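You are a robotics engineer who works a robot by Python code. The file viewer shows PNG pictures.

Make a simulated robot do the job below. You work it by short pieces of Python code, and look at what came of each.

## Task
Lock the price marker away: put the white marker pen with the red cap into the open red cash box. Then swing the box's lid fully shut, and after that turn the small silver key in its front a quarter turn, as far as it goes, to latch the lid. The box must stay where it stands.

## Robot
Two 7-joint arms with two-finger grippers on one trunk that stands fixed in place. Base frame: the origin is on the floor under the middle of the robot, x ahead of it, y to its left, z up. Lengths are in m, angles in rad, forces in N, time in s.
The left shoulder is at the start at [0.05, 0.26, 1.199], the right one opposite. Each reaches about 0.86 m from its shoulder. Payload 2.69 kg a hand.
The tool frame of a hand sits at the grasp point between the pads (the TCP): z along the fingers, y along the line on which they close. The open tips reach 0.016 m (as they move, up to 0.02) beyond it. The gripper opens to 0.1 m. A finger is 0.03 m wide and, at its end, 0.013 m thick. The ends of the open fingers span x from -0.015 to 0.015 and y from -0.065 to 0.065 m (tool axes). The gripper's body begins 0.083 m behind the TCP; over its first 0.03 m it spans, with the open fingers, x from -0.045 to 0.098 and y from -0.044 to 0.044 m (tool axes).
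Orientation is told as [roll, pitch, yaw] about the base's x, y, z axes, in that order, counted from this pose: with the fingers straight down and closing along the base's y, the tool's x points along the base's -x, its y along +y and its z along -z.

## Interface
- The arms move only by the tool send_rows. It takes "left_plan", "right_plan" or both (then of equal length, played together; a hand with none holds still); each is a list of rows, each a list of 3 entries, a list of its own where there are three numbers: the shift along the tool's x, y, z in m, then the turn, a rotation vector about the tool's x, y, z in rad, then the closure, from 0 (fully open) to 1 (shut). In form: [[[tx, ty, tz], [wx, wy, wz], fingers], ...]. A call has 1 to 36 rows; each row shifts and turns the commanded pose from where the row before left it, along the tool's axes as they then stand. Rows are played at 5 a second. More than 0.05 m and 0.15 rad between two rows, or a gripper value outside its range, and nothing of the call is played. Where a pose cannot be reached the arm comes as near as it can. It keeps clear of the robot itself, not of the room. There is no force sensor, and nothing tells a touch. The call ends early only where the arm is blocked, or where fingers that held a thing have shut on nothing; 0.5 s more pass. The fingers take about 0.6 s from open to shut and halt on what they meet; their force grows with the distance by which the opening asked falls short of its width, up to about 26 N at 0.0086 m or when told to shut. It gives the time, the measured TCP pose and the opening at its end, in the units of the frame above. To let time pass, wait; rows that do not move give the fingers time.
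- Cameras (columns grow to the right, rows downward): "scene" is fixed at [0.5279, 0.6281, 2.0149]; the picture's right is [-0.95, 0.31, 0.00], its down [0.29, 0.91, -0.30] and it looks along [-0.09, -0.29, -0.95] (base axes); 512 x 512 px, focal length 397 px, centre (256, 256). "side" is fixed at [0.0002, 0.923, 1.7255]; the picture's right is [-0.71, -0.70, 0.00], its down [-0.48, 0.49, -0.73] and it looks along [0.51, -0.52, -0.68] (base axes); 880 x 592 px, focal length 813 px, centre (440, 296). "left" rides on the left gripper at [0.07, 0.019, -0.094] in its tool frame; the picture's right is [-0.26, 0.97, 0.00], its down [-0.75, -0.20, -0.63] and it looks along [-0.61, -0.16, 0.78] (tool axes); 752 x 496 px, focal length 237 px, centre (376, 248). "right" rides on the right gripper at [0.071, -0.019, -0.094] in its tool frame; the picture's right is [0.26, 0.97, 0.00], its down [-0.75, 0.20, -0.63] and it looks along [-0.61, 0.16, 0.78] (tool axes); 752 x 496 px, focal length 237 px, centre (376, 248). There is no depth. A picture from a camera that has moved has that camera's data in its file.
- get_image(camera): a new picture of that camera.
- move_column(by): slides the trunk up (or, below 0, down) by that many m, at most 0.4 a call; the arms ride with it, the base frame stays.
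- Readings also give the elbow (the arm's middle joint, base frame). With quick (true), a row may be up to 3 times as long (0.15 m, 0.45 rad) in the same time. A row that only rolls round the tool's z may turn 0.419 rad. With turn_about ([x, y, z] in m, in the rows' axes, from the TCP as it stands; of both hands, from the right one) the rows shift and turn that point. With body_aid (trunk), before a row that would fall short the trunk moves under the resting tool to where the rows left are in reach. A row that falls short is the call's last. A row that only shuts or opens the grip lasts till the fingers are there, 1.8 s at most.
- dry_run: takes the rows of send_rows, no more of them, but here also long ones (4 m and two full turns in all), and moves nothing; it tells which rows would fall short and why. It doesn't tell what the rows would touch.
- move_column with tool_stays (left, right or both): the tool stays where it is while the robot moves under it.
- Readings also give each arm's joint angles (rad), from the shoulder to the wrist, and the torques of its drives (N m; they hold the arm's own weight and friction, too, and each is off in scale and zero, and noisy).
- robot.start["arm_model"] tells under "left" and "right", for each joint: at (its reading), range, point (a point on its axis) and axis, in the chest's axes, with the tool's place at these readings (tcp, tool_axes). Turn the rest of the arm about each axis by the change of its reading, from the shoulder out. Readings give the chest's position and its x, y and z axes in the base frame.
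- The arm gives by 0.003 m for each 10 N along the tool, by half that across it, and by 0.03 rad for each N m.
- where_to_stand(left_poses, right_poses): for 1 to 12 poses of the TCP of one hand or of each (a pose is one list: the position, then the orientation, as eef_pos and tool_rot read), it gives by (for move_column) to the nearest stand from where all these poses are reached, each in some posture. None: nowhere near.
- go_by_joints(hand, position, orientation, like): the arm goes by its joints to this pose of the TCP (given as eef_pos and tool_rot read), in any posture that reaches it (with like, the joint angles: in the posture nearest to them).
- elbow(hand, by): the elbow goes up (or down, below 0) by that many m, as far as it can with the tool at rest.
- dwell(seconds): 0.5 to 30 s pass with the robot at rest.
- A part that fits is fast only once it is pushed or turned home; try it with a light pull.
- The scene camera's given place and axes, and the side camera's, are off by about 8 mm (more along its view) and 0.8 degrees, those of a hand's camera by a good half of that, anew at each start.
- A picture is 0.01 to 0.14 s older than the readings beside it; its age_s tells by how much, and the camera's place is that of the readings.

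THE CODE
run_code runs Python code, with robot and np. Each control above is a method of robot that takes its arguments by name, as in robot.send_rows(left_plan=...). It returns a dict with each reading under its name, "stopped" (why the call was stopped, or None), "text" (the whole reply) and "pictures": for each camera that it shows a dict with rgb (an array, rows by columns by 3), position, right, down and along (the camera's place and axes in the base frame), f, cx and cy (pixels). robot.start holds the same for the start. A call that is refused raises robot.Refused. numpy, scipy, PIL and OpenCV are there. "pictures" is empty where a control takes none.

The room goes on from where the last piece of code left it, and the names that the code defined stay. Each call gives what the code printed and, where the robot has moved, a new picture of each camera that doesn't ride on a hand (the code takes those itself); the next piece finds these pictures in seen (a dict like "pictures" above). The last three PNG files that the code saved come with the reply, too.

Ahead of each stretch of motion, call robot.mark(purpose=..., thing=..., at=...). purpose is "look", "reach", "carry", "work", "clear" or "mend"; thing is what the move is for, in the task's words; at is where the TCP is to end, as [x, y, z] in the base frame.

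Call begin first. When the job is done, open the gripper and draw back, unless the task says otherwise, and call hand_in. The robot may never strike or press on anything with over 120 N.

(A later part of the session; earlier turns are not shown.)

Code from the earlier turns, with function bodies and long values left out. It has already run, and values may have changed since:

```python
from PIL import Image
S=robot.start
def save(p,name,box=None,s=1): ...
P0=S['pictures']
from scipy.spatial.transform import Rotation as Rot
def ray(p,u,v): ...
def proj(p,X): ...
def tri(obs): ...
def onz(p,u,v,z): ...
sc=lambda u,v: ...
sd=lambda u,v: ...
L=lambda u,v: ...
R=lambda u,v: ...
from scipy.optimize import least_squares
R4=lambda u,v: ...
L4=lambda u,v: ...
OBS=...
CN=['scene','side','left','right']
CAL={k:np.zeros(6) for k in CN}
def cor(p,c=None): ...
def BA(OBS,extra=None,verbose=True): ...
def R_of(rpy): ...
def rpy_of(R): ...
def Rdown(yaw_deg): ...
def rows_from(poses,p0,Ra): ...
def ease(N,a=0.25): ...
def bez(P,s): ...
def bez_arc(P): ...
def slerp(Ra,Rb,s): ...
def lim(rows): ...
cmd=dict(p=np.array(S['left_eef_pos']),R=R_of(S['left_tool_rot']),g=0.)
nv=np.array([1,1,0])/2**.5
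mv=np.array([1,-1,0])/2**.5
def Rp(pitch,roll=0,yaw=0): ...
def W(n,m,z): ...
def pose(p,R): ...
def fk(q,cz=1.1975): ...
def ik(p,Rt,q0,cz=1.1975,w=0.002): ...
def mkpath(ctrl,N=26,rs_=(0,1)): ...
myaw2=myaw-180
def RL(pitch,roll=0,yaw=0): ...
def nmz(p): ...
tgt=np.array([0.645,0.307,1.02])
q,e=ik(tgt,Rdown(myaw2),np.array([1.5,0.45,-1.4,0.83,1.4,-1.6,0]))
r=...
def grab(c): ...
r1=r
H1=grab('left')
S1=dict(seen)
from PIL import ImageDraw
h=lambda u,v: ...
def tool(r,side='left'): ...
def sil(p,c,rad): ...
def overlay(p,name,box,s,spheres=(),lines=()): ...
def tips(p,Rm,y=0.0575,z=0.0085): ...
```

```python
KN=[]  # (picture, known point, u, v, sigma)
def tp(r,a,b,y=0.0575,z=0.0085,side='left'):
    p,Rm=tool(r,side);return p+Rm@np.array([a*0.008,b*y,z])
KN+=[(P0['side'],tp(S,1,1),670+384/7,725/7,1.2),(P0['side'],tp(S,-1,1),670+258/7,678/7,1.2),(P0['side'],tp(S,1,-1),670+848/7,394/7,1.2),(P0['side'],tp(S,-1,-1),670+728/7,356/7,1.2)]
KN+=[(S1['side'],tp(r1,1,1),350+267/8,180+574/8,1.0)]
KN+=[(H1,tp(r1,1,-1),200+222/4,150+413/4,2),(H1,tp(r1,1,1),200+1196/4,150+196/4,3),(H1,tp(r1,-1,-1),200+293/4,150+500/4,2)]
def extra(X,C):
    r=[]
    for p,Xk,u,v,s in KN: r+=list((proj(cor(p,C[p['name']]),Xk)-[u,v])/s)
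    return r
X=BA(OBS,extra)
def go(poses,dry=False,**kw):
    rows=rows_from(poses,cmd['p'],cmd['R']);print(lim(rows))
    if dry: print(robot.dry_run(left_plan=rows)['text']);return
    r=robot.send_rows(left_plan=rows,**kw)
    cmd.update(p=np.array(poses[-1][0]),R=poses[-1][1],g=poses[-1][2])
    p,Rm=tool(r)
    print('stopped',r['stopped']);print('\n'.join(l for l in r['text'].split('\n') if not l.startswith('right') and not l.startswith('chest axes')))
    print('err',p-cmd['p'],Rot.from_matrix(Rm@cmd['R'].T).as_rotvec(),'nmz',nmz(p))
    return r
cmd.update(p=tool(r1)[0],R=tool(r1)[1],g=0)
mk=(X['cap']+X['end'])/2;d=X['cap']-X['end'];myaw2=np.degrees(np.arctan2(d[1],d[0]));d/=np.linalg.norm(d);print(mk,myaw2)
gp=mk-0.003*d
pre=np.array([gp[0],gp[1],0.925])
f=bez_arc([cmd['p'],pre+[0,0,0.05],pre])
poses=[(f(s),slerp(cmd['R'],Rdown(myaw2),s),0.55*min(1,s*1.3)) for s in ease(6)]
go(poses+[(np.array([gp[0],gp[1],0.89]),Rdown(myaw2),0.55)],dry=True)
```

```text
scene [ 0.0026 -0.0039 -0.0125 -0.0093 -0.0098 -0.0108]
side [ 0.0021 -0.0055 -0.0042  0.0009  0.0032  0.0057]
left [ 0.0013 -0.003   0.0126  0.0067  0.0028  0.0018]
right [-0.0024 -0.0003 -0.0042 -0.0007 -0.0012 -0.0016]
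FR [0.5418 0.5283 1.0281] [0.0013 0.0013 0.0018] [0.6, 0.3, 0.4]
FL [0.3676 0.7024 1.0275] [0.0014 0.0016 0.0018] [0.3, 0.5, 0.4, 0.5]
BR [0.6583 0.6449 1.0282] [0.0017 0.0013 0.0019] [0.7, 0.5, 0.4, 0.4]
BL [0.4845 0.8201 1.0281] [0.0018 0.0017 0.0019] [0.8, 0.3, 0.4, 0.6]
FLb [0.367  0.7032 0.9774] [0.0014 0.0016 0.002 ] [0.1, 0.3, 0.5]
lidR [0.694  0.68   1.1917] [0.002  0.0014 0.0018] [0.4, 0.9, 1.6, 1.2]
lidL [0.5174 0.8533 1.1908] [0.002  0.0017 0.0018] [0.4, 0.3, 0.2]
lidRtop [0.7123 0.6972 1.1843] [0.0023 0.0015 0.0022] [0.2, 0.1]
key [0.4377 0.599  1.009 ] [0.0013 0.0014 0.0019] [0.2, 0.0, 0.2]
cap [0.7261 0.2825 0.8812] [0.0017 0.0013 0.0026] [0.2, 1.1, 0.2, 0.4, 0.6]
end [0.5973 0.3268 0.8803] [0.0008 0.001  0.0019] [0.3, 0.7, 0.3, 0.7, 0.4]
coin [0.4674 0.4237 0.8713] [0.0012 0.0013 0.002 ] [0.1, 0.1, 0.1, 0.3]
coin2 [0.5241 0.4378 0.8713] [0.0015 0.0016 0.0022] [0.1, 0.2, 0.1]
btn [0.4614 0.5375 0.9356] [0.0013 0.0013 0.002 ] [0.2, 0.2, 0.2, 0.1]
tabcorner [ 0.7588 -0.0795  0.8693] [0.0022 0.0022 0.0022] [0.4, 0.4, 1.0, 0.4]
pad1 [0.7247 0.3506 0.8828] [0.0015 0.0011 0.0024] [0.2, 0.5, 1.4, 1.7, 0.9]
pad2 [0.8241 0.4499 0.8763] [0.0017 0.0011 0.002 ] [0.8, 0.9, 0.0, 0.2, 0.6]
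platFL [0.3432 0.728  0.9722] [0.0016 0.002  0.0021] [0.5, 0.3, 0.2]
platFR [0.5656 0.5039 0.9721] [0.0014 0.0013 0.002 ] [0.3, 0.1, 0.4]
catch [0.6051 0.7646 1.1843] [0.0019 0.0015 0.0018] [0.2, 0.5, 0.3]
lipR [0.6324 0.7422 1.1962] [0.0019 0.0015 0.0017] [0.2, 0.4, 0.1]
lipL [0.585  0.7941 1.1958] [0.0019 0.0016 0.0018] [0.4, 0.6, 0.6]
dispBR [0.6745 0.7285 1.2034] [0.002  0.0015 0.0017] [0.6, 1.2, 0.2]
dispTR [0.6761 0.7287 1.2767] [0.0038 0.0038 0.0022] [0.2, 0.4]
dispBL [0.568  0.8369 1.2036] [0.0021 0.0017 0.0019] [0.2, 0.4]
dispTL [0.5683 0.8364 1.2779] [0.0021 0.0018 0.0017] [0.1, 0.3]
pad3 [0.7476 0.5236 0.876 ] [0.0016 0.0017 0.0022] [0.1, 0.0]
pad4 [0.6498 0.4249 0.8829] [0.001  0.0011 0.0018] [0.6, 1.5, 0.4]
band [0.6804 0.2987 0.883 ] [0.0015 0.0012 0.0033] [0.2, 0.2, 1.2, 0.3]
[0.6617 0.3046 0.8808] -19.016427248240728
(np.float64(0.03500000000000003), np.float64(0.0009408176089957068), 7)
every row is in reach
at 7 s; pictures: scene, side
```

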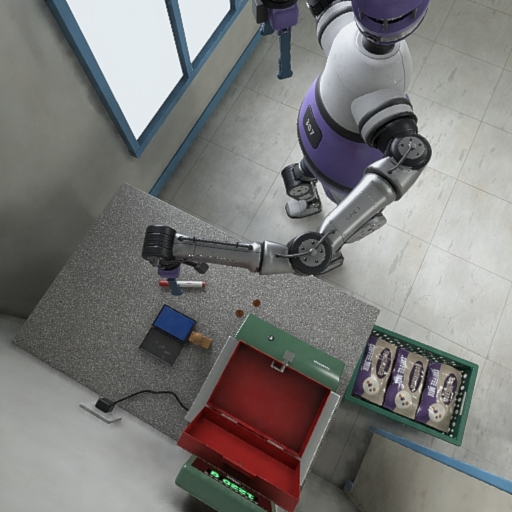

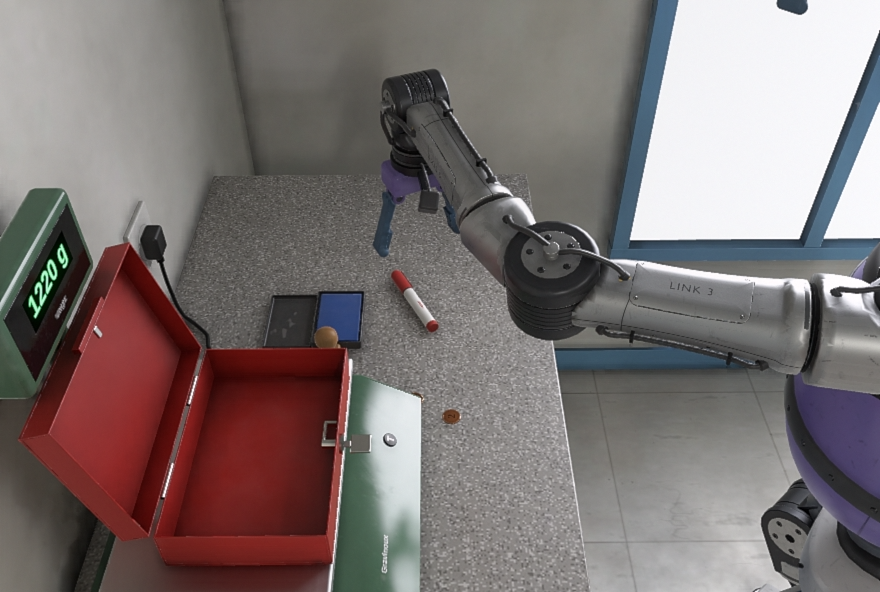

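```python
robot.mark(purpose="reach",thing="white marker pen with the red cap",at=[float(gp[0]),float(gp[1]),0.892])
r2=go(poses)
H2=grab('left');S2=grab('side')
overlay(H2,'a.png',(150,0,752,400),2.5,tips(*tool(r2),y=0.03,z=0.0125),[[X['cap'],X['end']]])
overlay(S2,'b.png',(350,220,480,350),8,tips(*tool(r2),y=0.03,z=0.0125),[[X['cap'],X['end']]])
```

```text
(np.float64(0.020657001924762462), np.float64(0.0009408176089957068), 6)
stopped None
clock: 8.9
left_eef_pos: [0.6574, 0.3064, 0.9256]
left_tool_rot: [-0.001, -0.003, -0.331]
left_finger_gap: 0.0442
left_joint angles: [1.372, 0.466, -1.344, 0.813, 1.347, -1.545, 0.0]
left_joint torques: [19.86, 1.07, 5.66, 2.33, -0.06, 0.16, 0.06]
left_elbow: [0.3502, 0.3913, 1.1443]
left joints allow a turn about the tool's z of: [2.967, -2.967]
trunk travel left (down, up): [-0.257, 0.066]
chest position: [0.0007, 0.0001, 1.1992]
err [-0.0015  0.0008  0.0006] [-0.0019 -0.0025  0.0009] nmz [0.6815 0.2482 0.9256]
at 9 s; pictures: scene, side, a.png, b.png
```

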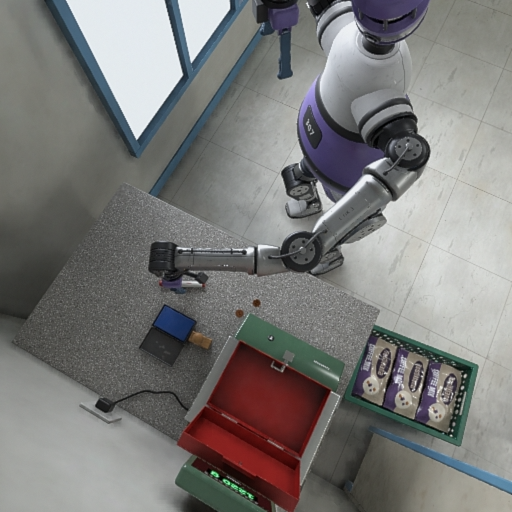

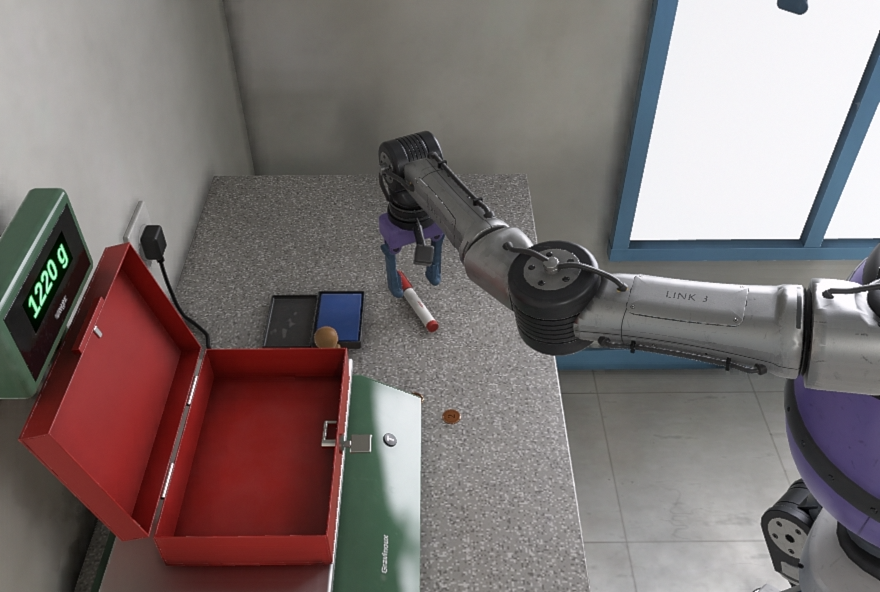

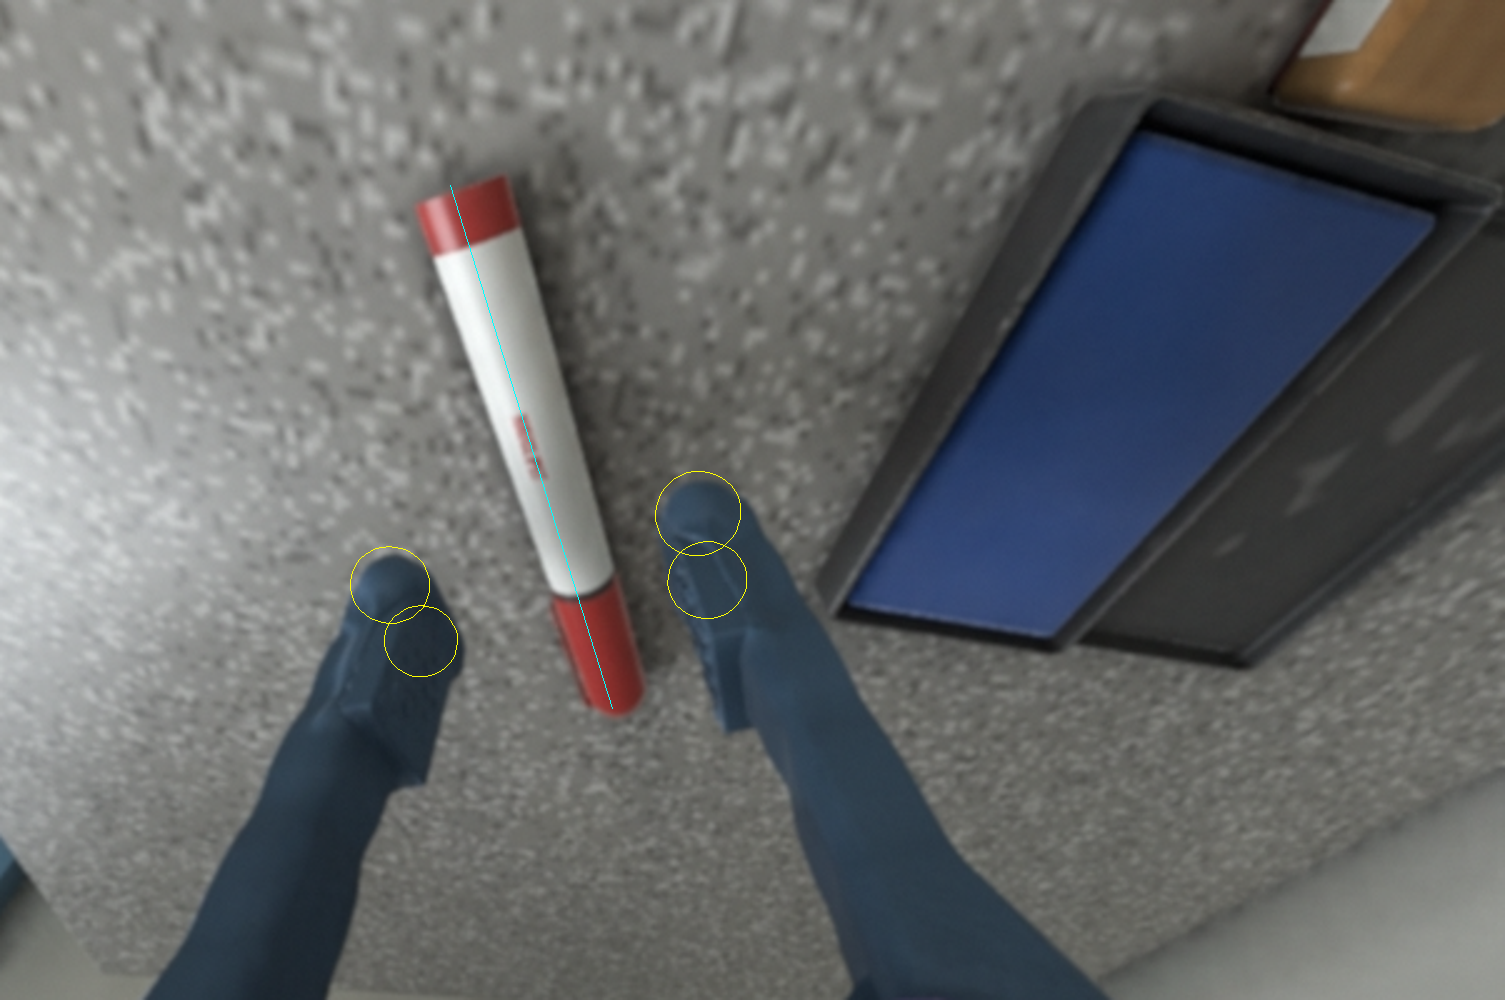

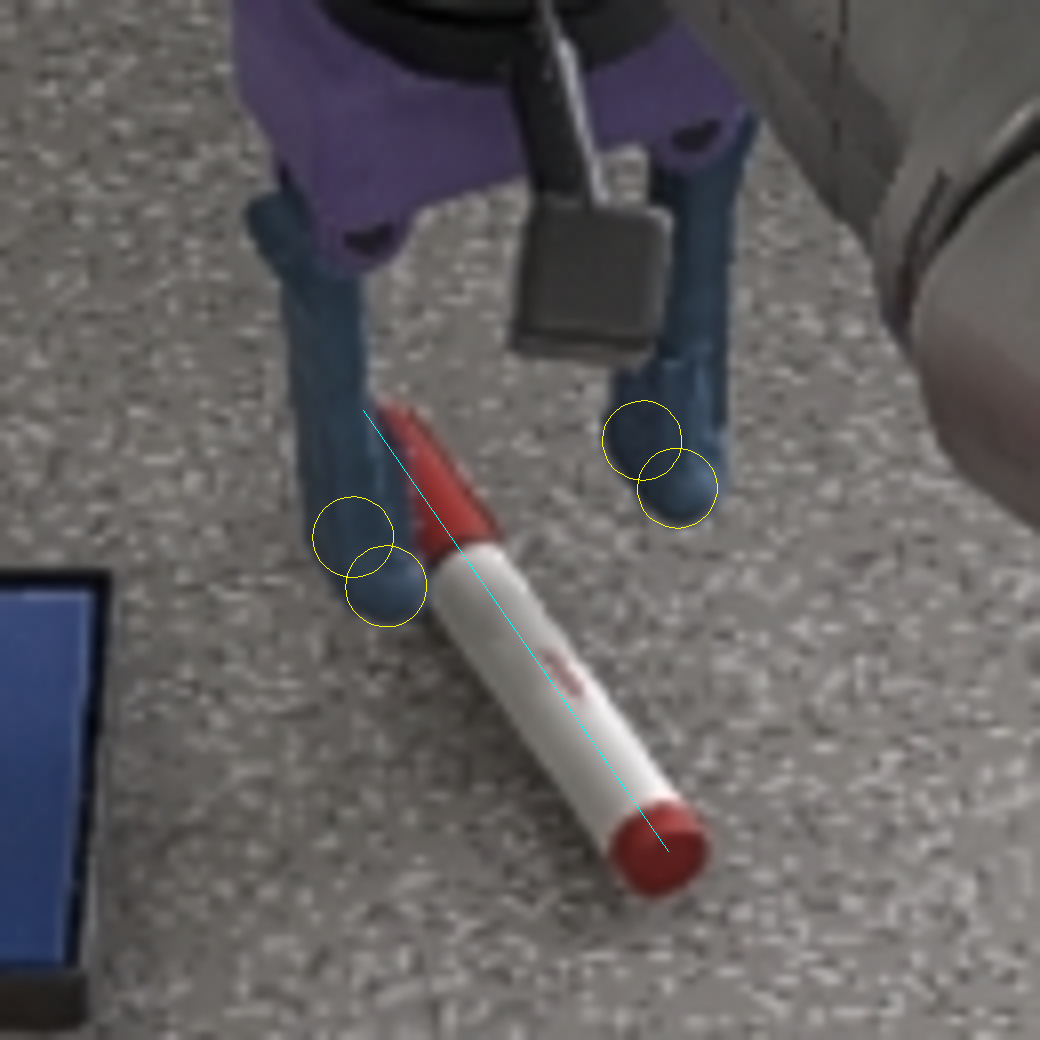

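```python
import cv2
from scipy.ndimage import map_coordinates,gaussian_filter
def projN(p,Xs):
    d=Xs-p['position'];z=d@p['along'];return p['cx']+p['f']*(d@p['right'])/z,p['cy']+p['f']*(d@p['down'])/z
def ortho(p,x0,y0,z,w=0.03,n=60):
    xs,ys=np.meshgrid(np.linspace(x0-w,x0+w,n),np.linspace(y0-w,y0+w,n))
    u,v=projN(cor(p),np.stack([xs,ys,0*xs+z],-1));g=np.asarray(p['rgb']).astype(float).mean(2)
    a=map_coordinates(g,[v-.5,u-.5],order=1);return (gaussian_filter(a,0.8)-gaussian_filter(a,5)).astype(np.float32)
k=0
for x0,y0 in [(0.59,0.27),(0.62,0.24),(0.66,0.25),(0.6,0.37),(0.65,0.36),(0.7,0.23),(0.59,0.2),(0.64,0.18)]:
    a=ortho(H1,x0,y0,0.87,0.015,61);b=ortho(H2,x0,y0,0.87,0.02,81)
    c=cv2.matchTemplate(b,a,cv2.TM_CCOEFF_NORMED);j,i=np.unravel_index(c.argmax(),c.shape)
    di=0.5*(c[j,i-1]-c[j,i+1])/(c[j,i-1]-2*c[j,i]+c[j,i+1]);dj=0.5*(c[j-1,i]-c[j+1,i])/(c[j-1,i]-2*c[j,i]+c[j+1,i])
    u1=proj(cor(H1),[x0,y0,0.87]);u2=proj(cor(H2),[x0+(i+di-10)*0.0005,y0+(j+dj-10)*0.0005,0.87])
    print(c.max(),(i+di-10)*.5,(j+dj-10)*.5,tri([(cor(H1),*u1),(cor(H2),*u2)]))
    OBS['t%d'%k]=[(H1,*u1),(H2,*u2)];k+=1
h2=lambda u,v:(H2,150+u/2.5,v/2.5)
OBS['end']=[sc(341,138),(S2,350+658/8,220+853/8),L4(81,687),R4(166,289),h(718,176),h2(462,191)]
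OBS['pad2'].append(h2(1248,668))
KN+=[(S2,tp(r2,1,1,0.0296,0.012),350+388/8,220+586/8,1.0),(S2,tp(r2,1,-1,0.0296,0.012),350+682/8,220+484/8,1.0),(H2,tp(r2,1,-1,0.0296,0.012),150+392/2.5,592/2.5,3),(H2,tp(r2,1,1,0.0296,0.012),150+706/2.5,521/2.5,3)]
def extra(X,C):
    r=[]
    for p,Xk,u,v,s in KN: r+=list((proj(cor(p,C[p['name']]),Xk)-[u,v])/s)
    r+=[(X['t%d'%i][2]-X['tabcorner'][2])/0.001 for i in range(8)]
    return r
X=BA(OBS,extra,False);print(CAL)
for k in ['cap','end','tabcorner','coin','FR','key','t0','t3']:print(k,X[k])
```

```text
0.96591157 1.491810705512762 1.1785594671964645 (array([0.5904, 0.2674, 0.8626]), [array([0.2, 0.6]), array([-0.4, -0.9])])
0.9599245 1.3481463640928268 1.3097967356443405 (array([0.6213, 0.2378, 0.8653]), [array([0.5, 0.6]), array([-0.8, -0.8])])
0.2676144 -4.772289663553238 -0.9639382138848305 (array([0.6573, 0.25  , 0.871 ]), [array([-1.8, -1.5]), array([2.8, 2.2])])
0.3895659 1.5143990786746144 0.7099767178297043 (array([0.6008, 0.3709, 0.8664]), [array([1. , 0.5]), array([-1.8, -0.9])])
0.95402056 1.2709121257066727 0.8232628256082535 (array([0.6461, 0.3592, 0.885 ]), [array([ 0. , -0.1]), array([-0.1,  0.1])])
0.34228638 0.5279530752450228 1.4187255054712296 (array([0.7017, 0.2291, 0.8676]), [array([0.5, 0.2]), array([-0.7, -0.2])])
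0.96983385 1.4969665752723813 1.4811079669743776 (array([0.5906, 0.1971, 0.8656]), [array([0.4, 0.6]), array([-0.7, -0.8])])
0.93560636 1.2963767498731613 1.5238476879894733 (array([0.6414, 0.1777, 0.8668]), [array([0.5, 0.5]), array([-0.8, -0.6])])
{'scene': array([ 0.0024, -0.0042, -0.0134, -0.0108, -0.0093, -0.0082]), 'side': array([ 0.0004, -0.0075, -0.0058, -0.0011,  0.0042,  0.0092]), 'left': array([ 0.0008, -0.0035,  0.0123,  0.006 ,  0.0048,  0.0056]), 'right': array([-0.0024, -0.001 , -0.0052, -0.0016, -0.0011,  0.0015])}
cap [0.7262 0.2829 0.8811]
end [0.5984 0.328  0.879 ]
tabcorner [ 0.7588 -0.0802  0.8671]
coin [0.4684 0.4249 0.8701]
FR [0.5422 0.5295 1.0292]
key [0.4386 0.6004 1.0097]
t0 [0.5905 0.2699 0.8667]
t3 [0.6009 0.3714 0.867 ]
at 9 s; pictures: none, as the robot has not moved
```

```python
g1=np.array([gp[0]+0.001,gp[1]+0.0005,0.8905]);Rg=cmd['R']
poses=[(cmd['p']+(g1-cmd['p'])*s,Rg,0.55+0.08*s) for s in (0.3,0.7,1.0)]+[(g1,Rg,1.0)]
r3=go(poses)
H3=grab('left');S3=grab('side')
save(H3,'a.png',(150,0,752,400),2)
save(S3,'b.png',(350,220,480,350),6)
```

```text
(np.float64(0.0138072444752746), np.float64(0.0), 4)
stopped None
clock: 10.3
left_eef_pos: [0.6595, 0.3077, 0.8919]
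left_tool_rot: [-0.001, -0.003, -0.331]
left_finger_gap: 0.0167
left_joint angles: [1.321, 0.442, -1.342, 0.759, 1.33, -1.489, -0.026]
left_joint torques: [20.49, 1.36, 5.38, 2.12, -0.04, 0.12, 0.04]
left_elbow: [0.3479, 0.3831, 1.1269]
left joints allow a turn about the tool's z of: [2.967, -2.967]
trunk travel left (down, up): [-0.257, 0.066]
chest position: [0.0007, 0.0001, 1.1991]
err [-0.0004  0.0016  0.0014] [-0.0019 -0.0025  0.0009] nmz [0.6839 0.2488 0.8919]
at 10 s; pictures: scene, side, a.png, b.png
```

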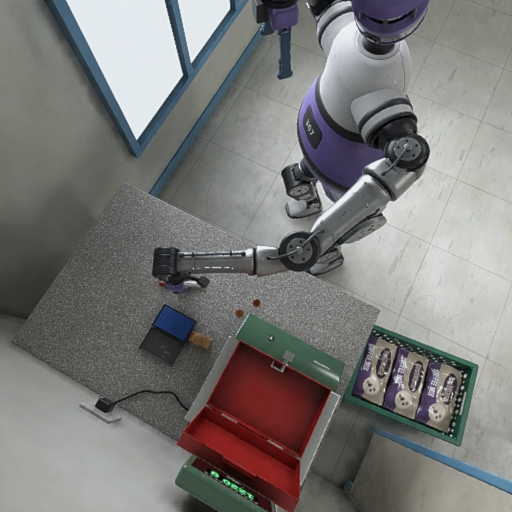

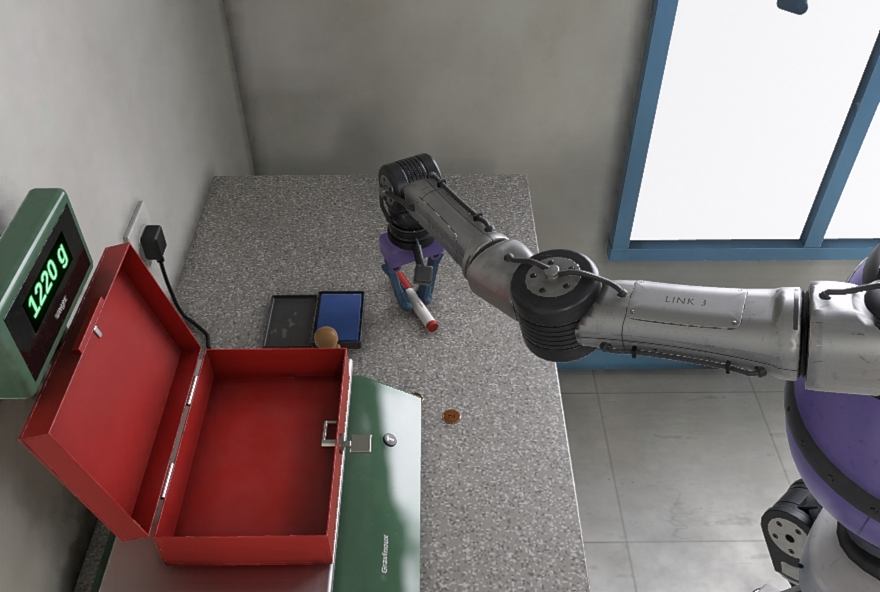

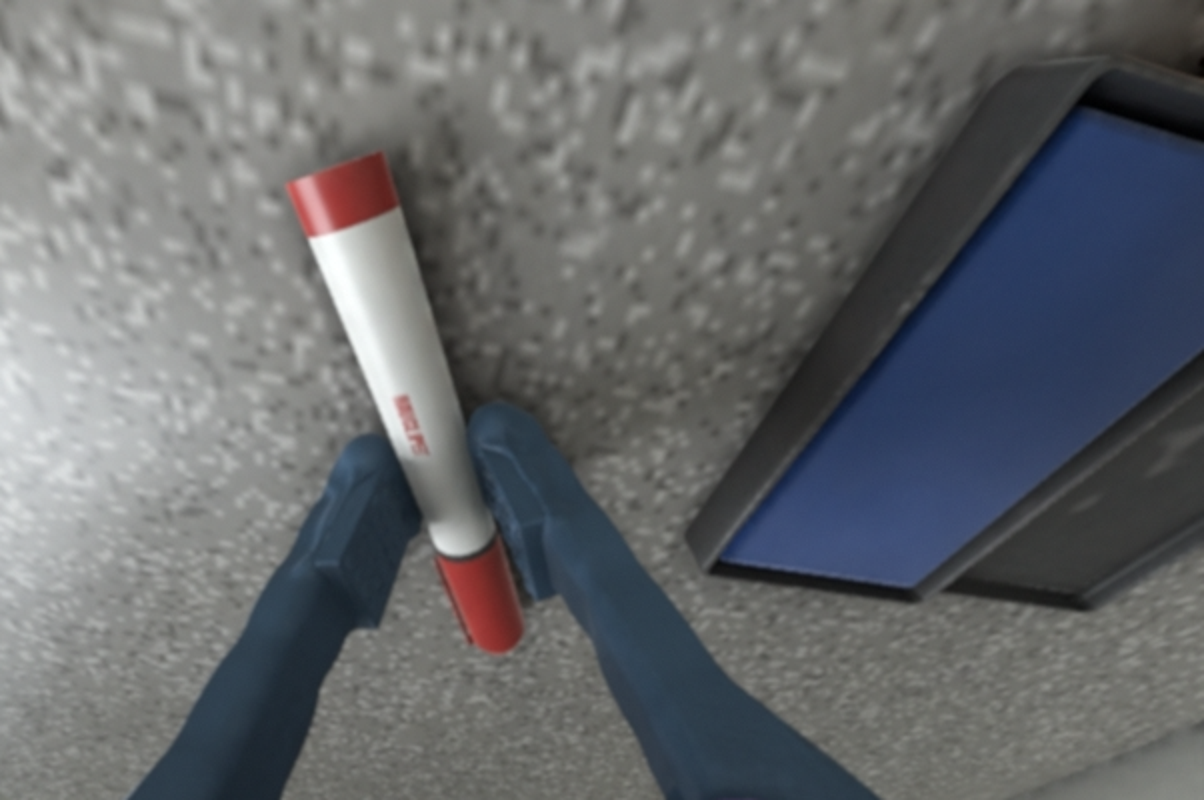

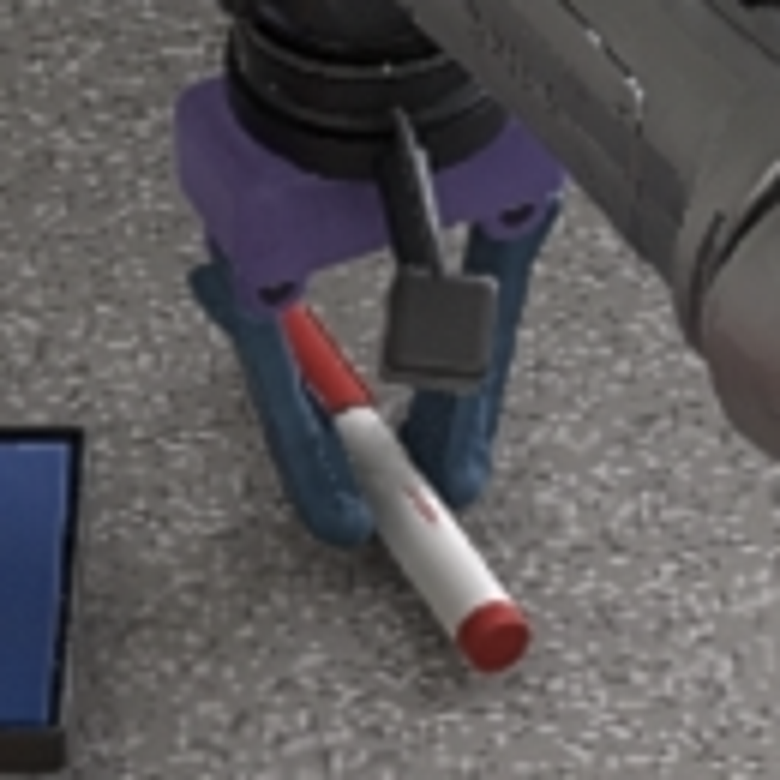

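```python
for i in range(8): OBS.pop('t%d'%i)
over=W(0.84,-0.115,1.06)
f=bez_arc([cmd['p'],cmd['p']+[-0.005,0,0.2],W(0.72,0.12,1.13),W(0.835,-0.11,1.15),over])
poses=[(f(s),slerp(cmd['R'],RL(90),np.clip((s-0.1)/0.8,0,1)),1.0) for s in ease(20,0.2)]
print(np.array([nmz(p[0]) for p in poses]).round(3).tolist())
rows=rows_from(poses,cmd['p'],cmd['R']);t=robot.dry_run(left_plan=rows)['text'];print(t)
if t.startswith('every'):
    robot.mark(purpose="carry",thing="white marker pen into the open red cash box",at=W(0.84,-0.115,0.999).tolist())
    r4=go(poses)
    H4=grab('left');S4=grab('side')
    save(H4,'a.png',None,2)
```

```text
[[0.683, 0.25, 0.895], [0.683, 0.25, 0.907], [0.683, 0.247, 0.931], [0.684, 0.241, 0.963], [0.688, 0.23, 0.994], [0.693, 0.214, 1.024], [0.701, 0.193, 1.049], [0.71, 0.168, 1.07], [0.721, 0.14, 1.086], [0.734, 0.111, 1.098], [0.747, 0.081, 1.107], [0.76, 0.051, 1.113], [0.774, 0.02, 1.117], [0.788, -0.011, 1.117], [0.803, -0.041, 1.114], [0.817, -0.071, 1.107], [0.83, -0.097, 1.093], [0.838, -0.111, 1.076], [0.84, -0.115, 1.064], [0.84, -0.115, 1.06]]
every row is in reach
(np.float64(0.03387684498731367), np.float64(0.0347854266779597), 20)
stopped None
clock: 14.7
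left_eef_pos: [0.5092, 0.6763, 1.0582]
left_tool_rot: [-0.004, -0.005, -0.782]
left_finger_gap: 0.0167
left_joint angles: [1.59, 1.072, -1.299, 0.705, 1.358, -1.765, -1.168]
left_joint torques: [13.44, -0.04, 5.04, 2.58, 0.05, 0.24, 0.1]
left_elbow: [0.2225, 0.542, 1.2085]
left joints allow a turn about the tool's z of: [1.745, -4.189]
trunk travel left (down, up): [-0.257, 0.066]
chest position: [0.0007, 0.0001, 1.1995]
err [-0.0035  0.001  -0.0018] [-0.0064 -0.0007  0.0034] nmz [ 0.8383 -0.1182  1.0582]
at 15 s; pictures: scene, side, a.png
```

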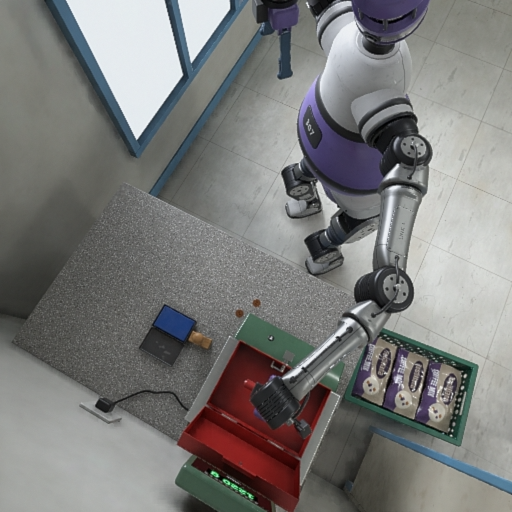

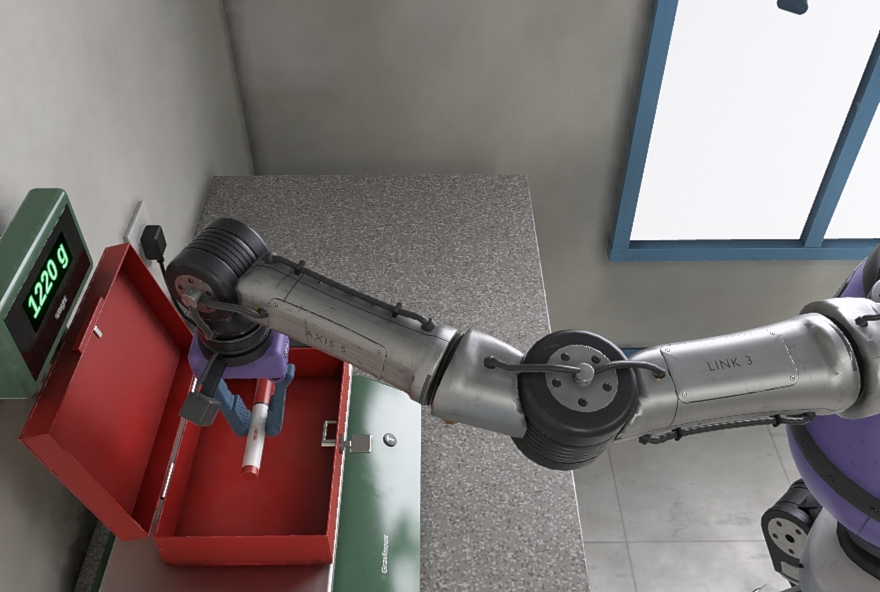

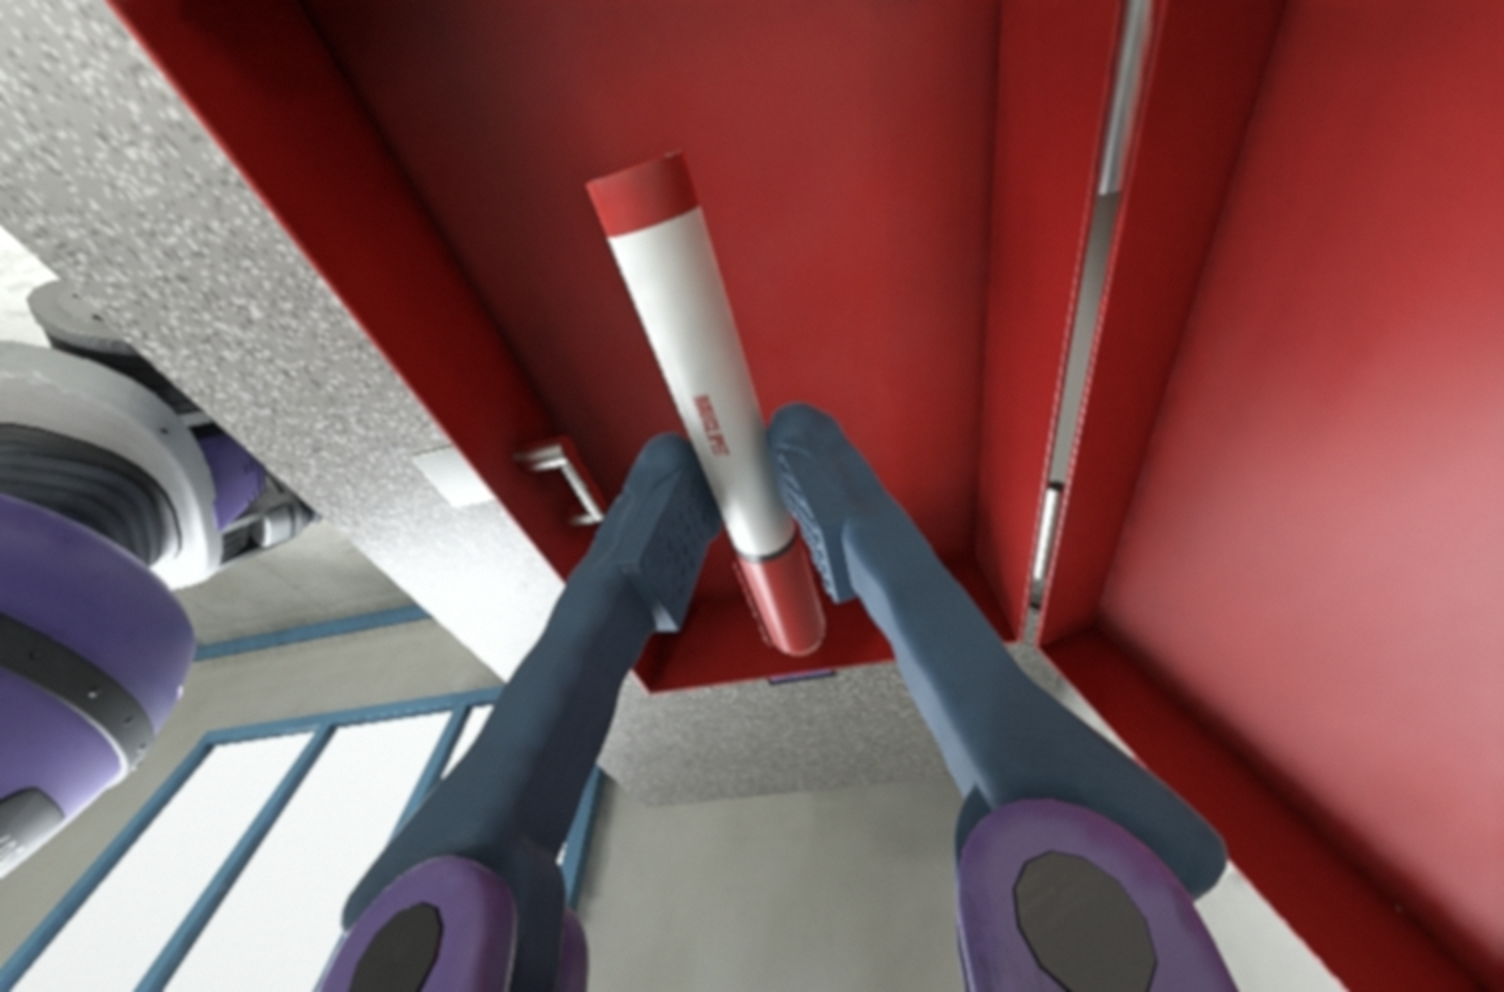

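```python
def BA(OBS,extra=None,verbose=True):
    keys=list(OBS);pics={}
    for k in keys:
        for p,u,v in OBS[k]:
            if p['name'] in('left','right'): pics[id(p)]=p
    ids=list(pics);n0=24+6*len(ids)
    X0=np.array([tri([(cor(p),u,v) for p,u,v in OBS[k]])[0] for k in keys])
    def res(x):
        C={k:x[6*i:6*i+6] for i,k in enumerate(CN)};E={k:x[24+6*i:30+6*i] for i,k in enumerate(ids)}
        X=dict(zip(keys,x[n0:].reshape(-1,3)));r=[];cache={}
        for k in keys:
            for p,u,v in OBS[k]:
                if id(p) not in cache: cache[id(p)]=cor(p,C[p['name']]+E.get(id(p),0))
                q=cache[id(p)];sg=np.hypot(0.5,0.0007*p['f']/((X[k]-q['position'])@q['along']))
                r+=list((proj(q,X[k])-[u,v])/sg)
        for k in CN:
            s=1 if k in('scene','side') else 0.6
            r+=list(C[k][:3]/(np.array([.006,.006,.012])*s))+list(C[k][3:]/(0.011*s))
        for k in ids: r+=list(E[k]/np.array([.0007]*3+[.002]*3))
        for a,b in [('FR','FL'),('FR','BR'),('FR','BL'),('lidR','lidL'),('coin','coin2'),('platFL','platFR')]:
            r.append((X[a][2]-X[b][2])/0.001)
        r.append((X['coin'][2]-0.002-X['tabcorner'][2])/0.001)
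        if extra: r+=extra(X,C)
        return np.array(r)
    s=least_squares(res,np.r_[np.concatenate([CAL[k] for k in CN]),np.zeros(n0-24),X0.ravel()],loss='soft_l1',f_scale=2,max_nfev=15)
    for i,k in enumerate(CN): CAL[k]=s.x[6*i:6*i+6]
    X=dict(zip(keys,s.x[n0:].reshape(-1,3)))
    if verbose:
        for k in CN: print(k,CAL[k])
        for i,k in enumerate(keys): print(k,nmz(X[k]),[round(float(np.linalg.norm(proj(cor(p),X[k])-[u,v])),1) for p,u,v in OBS[k]])
    return X
def extra(X,C):
    r=[]
    for p,Xk,u,v,s in KN: r+=list((proj(cor(p,C[p['name']]),Xk)-[u,v])/s)
    return r
h4=lambda u,v:(H4,u/2,v/2)
OBS['FR'].append(h4(648,694));OBS['BR'].append(h4(1022,641))
OBS['flBR']=[sd(535,391),h4(975,550)]
OBS['hinge1']=[sd(472,463),h4(1053,487),sc(470,688)]
OBS['hinge2']=[sd(430,607),h4(1108,194),sc(592,762)]
OBS['hinge0']=[sd(491,391),h4(1038,580),sc(408,657)]
sk=lambda u,v:(P0['side'],300+u/10,400+v/10)
OBS['keyL']=[sk(708,518),h4(412,456),L4(630,412),sc(699,416)]
OBS['keyR']=[sk(716,342),h4(454,508),L4(583,456),sc(666,399)]
X=BA(OBS,extra)
def onn(p,u,v,n):
    o,d=ray(cor(p),u,v);return o+d*(n-o@nv)/(d@nv)
def onm(p,u,v,m):
    o,d=ray(cor(p),u,v);return o+d*(m-o@mv)/(d@mv)
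print(nmz(onn(*h4(998,50),X['BR']@nv-0.002)),nmz(onn(*h4(305,10),X['FR']@nv+0.002)),nmz(onm(*sd(700,390),X['FR']@mv-0.002)),nmz(onm(*sd(600,862),X['FL']@mv)))
```

```text
scene [ 0.0023 -0.0018 -0.0121 -0.0071 -0.0102 -0.0132]
side [ 0.0029 -0.0042 -0.0045  0.0017  0.0026  0.0036]
left [ 0.0011 -0.0035  0.0126  0.0046  0.0021 -0.0007]
right [-0.0029 -0.0007 -0.0042 -0.0012 -0.0015 -0.0034]
FR [0.7566 0.0096 1.0265] [0.6, 0.5, 0.5, 0.6]
FL [ 0.7561 -0.2367  1.0261] [0.2, 0.7, 0.6, 0.5]
BR [0.9224 0.0092 1.0264] [0.4, 1.0, 0.3, 0.2, 0.8]
BL [ 0.9217 -0.2376  1.0265] [0.9, 0.7, 0.5, 0.7]
FLb [ 0.7562 -0.2377  0.9756] [0.2, 0.1, 0.4]
lidR [0.9722 0.0096 1.1905] [0.2, 1.3, 1.6, 1.1]
lidL [ 0.9689 -0.238   1.1895] [0.5, 0.7, 0.1]
lidRtop [0.9969 0.0103 1.1829] [0.2, 0.2]
key [ 0.7326 -0.1139  1.0076] [0.1, 0.1, 0.4]
cap [0.7135 0.3145 0.8803] [0.2, 1.0, 0.4, 0.4, 1.0]
end [0.6539 0.1918 0.8788] [0.3, 0.9, 0.2, 0.6, 1.7, 2.3]
coin [0.6297 0.0316 0.8701] [0.1, 0.2, 0.4, 0.3]
coin2 [0.6798 0.0617 0.87  ] [0.1, 0.3, 0.1]
btn [ 0.706  -0.0535  0.9341] [0.1, 0.3, 0.3, 0.1]
tabcorner [0.4809 0.595  0.8681] [0.3, 0.5, 0.8, 0.4]
pad1 [0.7604 0.2657 0.8803] [0.1, 0.7, 1.0, 1.4, 1.3]
pad2 [0.9009 0.2645 0.8759] [0.8, 0.8, 0.3, 0.1, 0.9, 1.6]
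platFL [ 0.7564 -0.272   0.9707] [0.4, 0.6, 0.1]
platFR [0.7561 0.044  0.9707] [0.3, 0.1, 0.3]
catch [ 0.9685 -0.1135  1.1829] [0.3, 0.4, 0.4]
lipR [ 0.9721 -0.0783  1.1949] [0.3, 0.3, 0.2]
lipL [ 0.9749 -0.1487  1.1943] [0.8, 0.6, 0.6]
dispBR [ 0.9924 -0.0385  1.2024] [0.9, 1.1, 0.1]
dispTR [ 0.9938 -0.038   1.2754] [0.5, 0.3]
dispBL [ 0.9933 -0.191   1.202 ] [0.4, 0.3]
dispTL [ 0.9932 -0.1905  1.2765] [0.3, 0.2]
pad3 [0.8988 0.1583 0.8751] [0.1, 0.4]
pad4 [0.7597 0.1592 0.8816] [0.6, 1.3, 0.3]
band [0.6923 0.2708 0.882 ] [0.3, 0.6, 1.4, 0.3]
flBR [0.9302 0.0297 0.9557] [0.3, 0.6]
hinge1 [ 0.9245 -0.0746  1.0266] [0.1, 0.6, 0.3]
hinge2 [ 0.924  -0.154   1.0296] [0.3, 2.3, 0.8]
hinge0 [ 0.9243 -0.0337  1.0287] [0.4, 1.5, 0.8]
keyL [ 0.7218 -0.1255  1.0071] [0.7, 1.2, 0.6, 0.3]
keyR [ 0.7216 -0.1016  1.0072] [0.0, 0.6, 0.7, 0.3]
[ 0.9204 -0.1804  0.9787] [ 0.7586 -0.2301  0.9787] [0.8408 0.0076 0.9808] [ 0.8495 -0.2367  0.9712]
at 15 s; pictures: none, as the robot has not moved
```

```python
def rebase(r): cmd.update(p=tool(r)[0],R=tool(r)[1])
rebase(r4)
pl=W(0.84,-0.117,1.0)
robot.mark(purpose="carry",thing="white marker pen into the open red cash box",at=pl.tolist())
poses=[(cmd['p']+(pl-cmd['p'])*s,slerp(cmd['R'],RL(90),s),1.0) for s in (0.2,0.5,0.78,0.94,1.0)]
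r5=go(poses)
H5=grab('left');S5=grab('side')
save(H5,'a.png',None,2)
```

```text
(np.float64(0.017471118170749894), np.float64(0.0021732816333481387), 5)
stopped None
clock: 16.0
left_eef_pos: [0.5095, 0.6768, 1.0022]
left_tool_rot: [0.005, 0.001, -0.782]
left_finger_gap: 0.0167
left_joint angles: [1.449, 1.091, -1.279, 0.744, 1.395, -1.648, -1.143]
left_joint torques: [13.44, 1.14, 5.52, 1.51, -0.04, 0.15, -0.01]
left_elbow: [0.2177, 0.5442, 1.1854]
left joints allow a turn about the tool's z of: [1.745, -4.189]
trunk travel left (down, up): [-0.257, 0.066]
chest position: [0.0007, 0.0001, 1.1995]
err [-0.0017  0.0001  0.0022] [ 0.0042 -0.0028  0.0034] nmz [ 0.8388 -0.1183  1.0022]
at 16 s; pictures: scene, side, a.png
```

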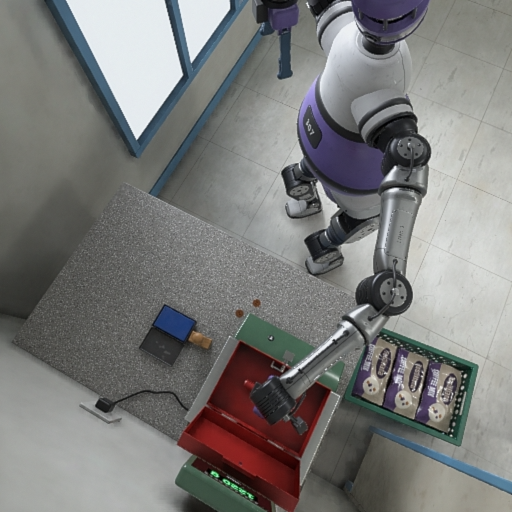

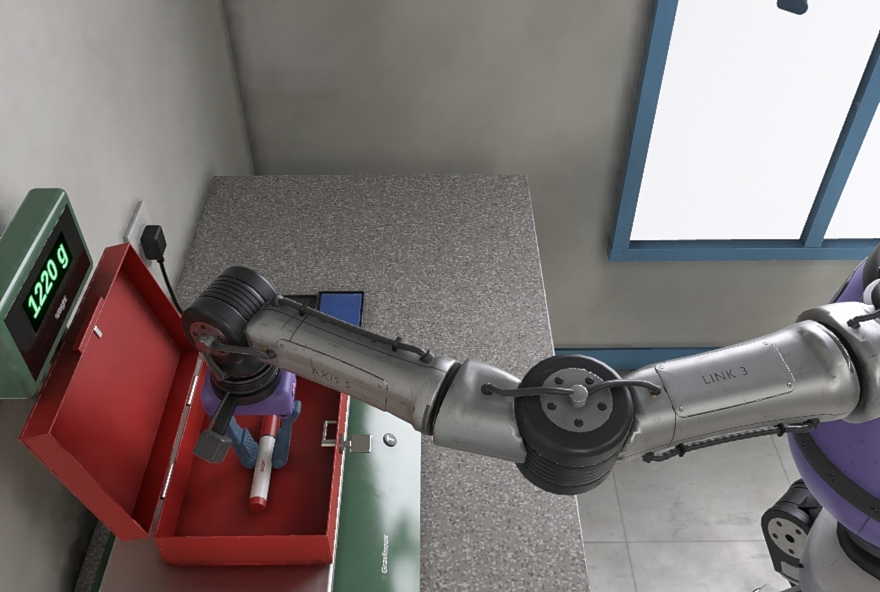

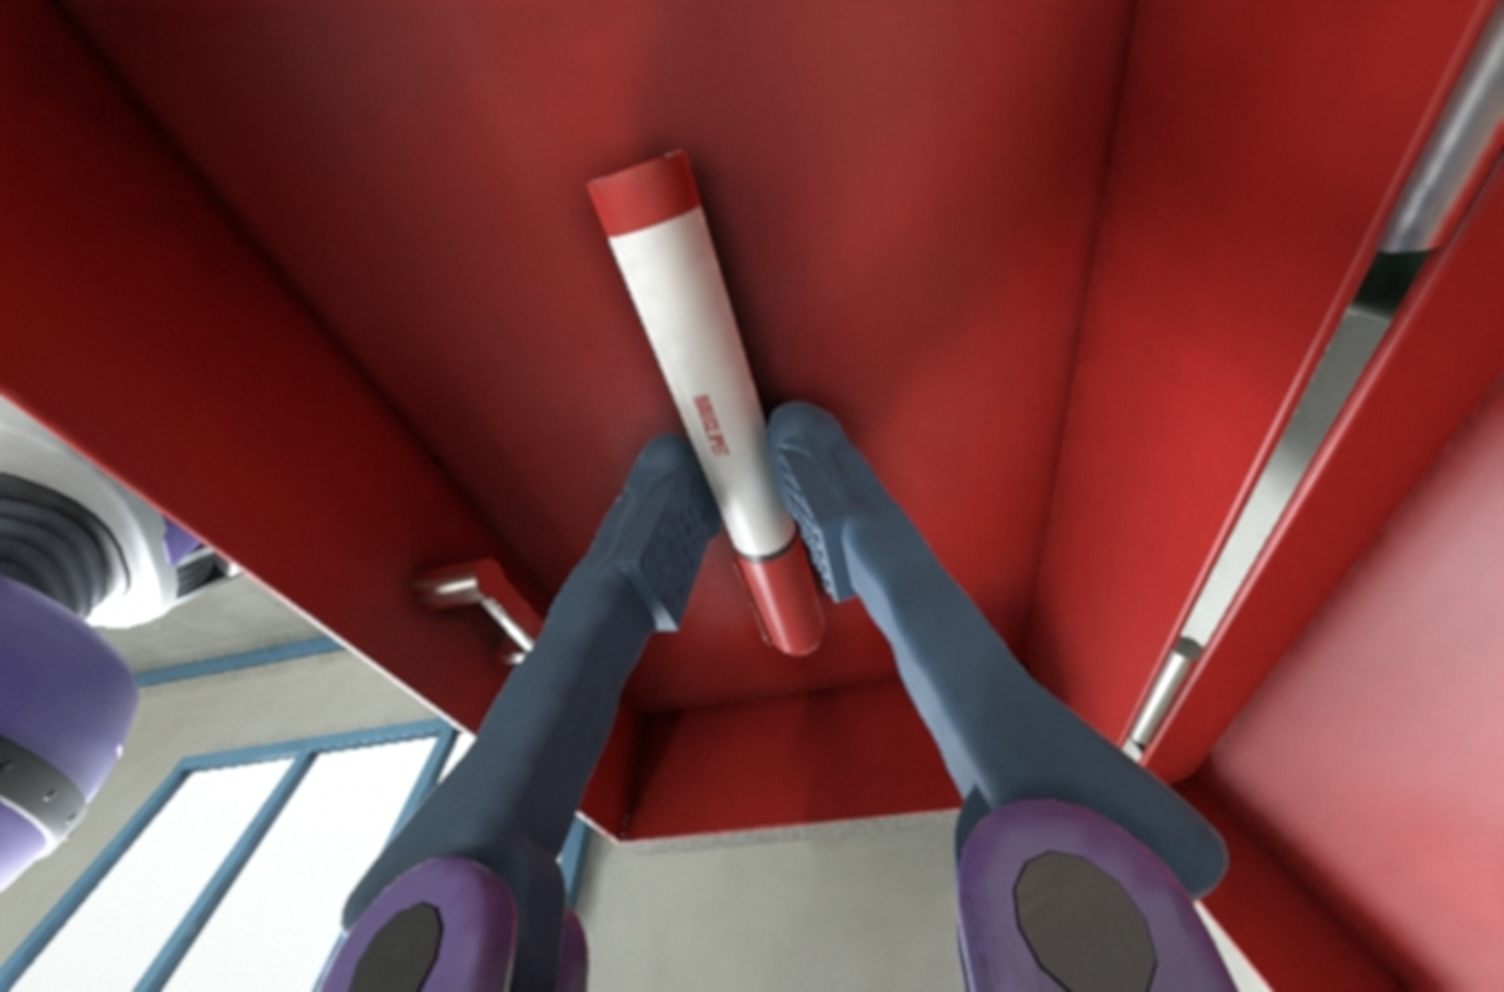

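```python
h5=lambda u,v:(H5,u/2,v/2)
print(nmz(onn(*h5(1130,30),X['BR']@nv-0.002)),nmz(onn(*h5(60,10),X['FR']@nv+0.002)),nmz(onm(*h5(800,693),X['FR']@mv-0.002)))
print(nmz(onz(cor(H5),0,390/2,1.0264)),nmz(onz(cor(H5),1410/2,240/2,1.0275)),nmz(onz(cor(H5),617/2,842/2,1.0264)))
print(nmz(tri([(cor(H5),1410/2,238/2),(cor(H4),1108/2,190/2)])[0]),nmz(tri([(cor(H5),1188/2,648/2),(cor(H4),1053/2,487/2)])[0]))
rebase(r5)
for pit in (42,45,48,51,54):
    a=np.array([np.cos(np.radians(pit)),-np.sin(np.radians(pit))]);b=np.array([-a[1],a[0]])
    T=np.array([0.9965,1.183])+a*0.0+b*(0.003-0.03)
    ps=[(W(0.835,-0.12,1.07),RL(85),.5),(W(0.89,-0.2,1.19),RL(pit+5),.5),(W(T[0]-0.03*a[0],-0.216,T[1]-0.03*a[1]),RL(pit,-12),.4),(W(T[0],-0.216,T[1]),RL(pit,-12),.4)]
    print(pit,T,robot.dry_run(left_plan=rows_from(ps,cmd['p'],cmd['R']))['text'])
print([nmz(v) for v in RL(45,-12).T])
```

```text
[ 0.9204 -0.177   0.9791] [ 0.7586 -0.2211  0.9797] [0.8309 0.0076 0.9802]
[ 0.7556 -0.1794  1.0264] [ 0.9253 -0.1536  1.0275] [0.7563 0.0112 1.0264]
[ 0.9235 -0.1545  1.0289] [ 0.923  -0.0775  1.0292]
42 [0.9784 1.1629] every row is in reach
45 [0.9774 1.1639] every row is in reach
48 [0.9764 1.1649] every row is in reach
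51 [0.9755 1.166 ] every row is in reach
54 [0.9747 1.1671] every row is in reach
[array([-0.147 , -0.9781, -0.147 ]), array([ 0.6917, -0.2079,  0.6917]), array([ 0.7071, -0.    , -0.7071])]
at 16 s; pictures: scene, side
```

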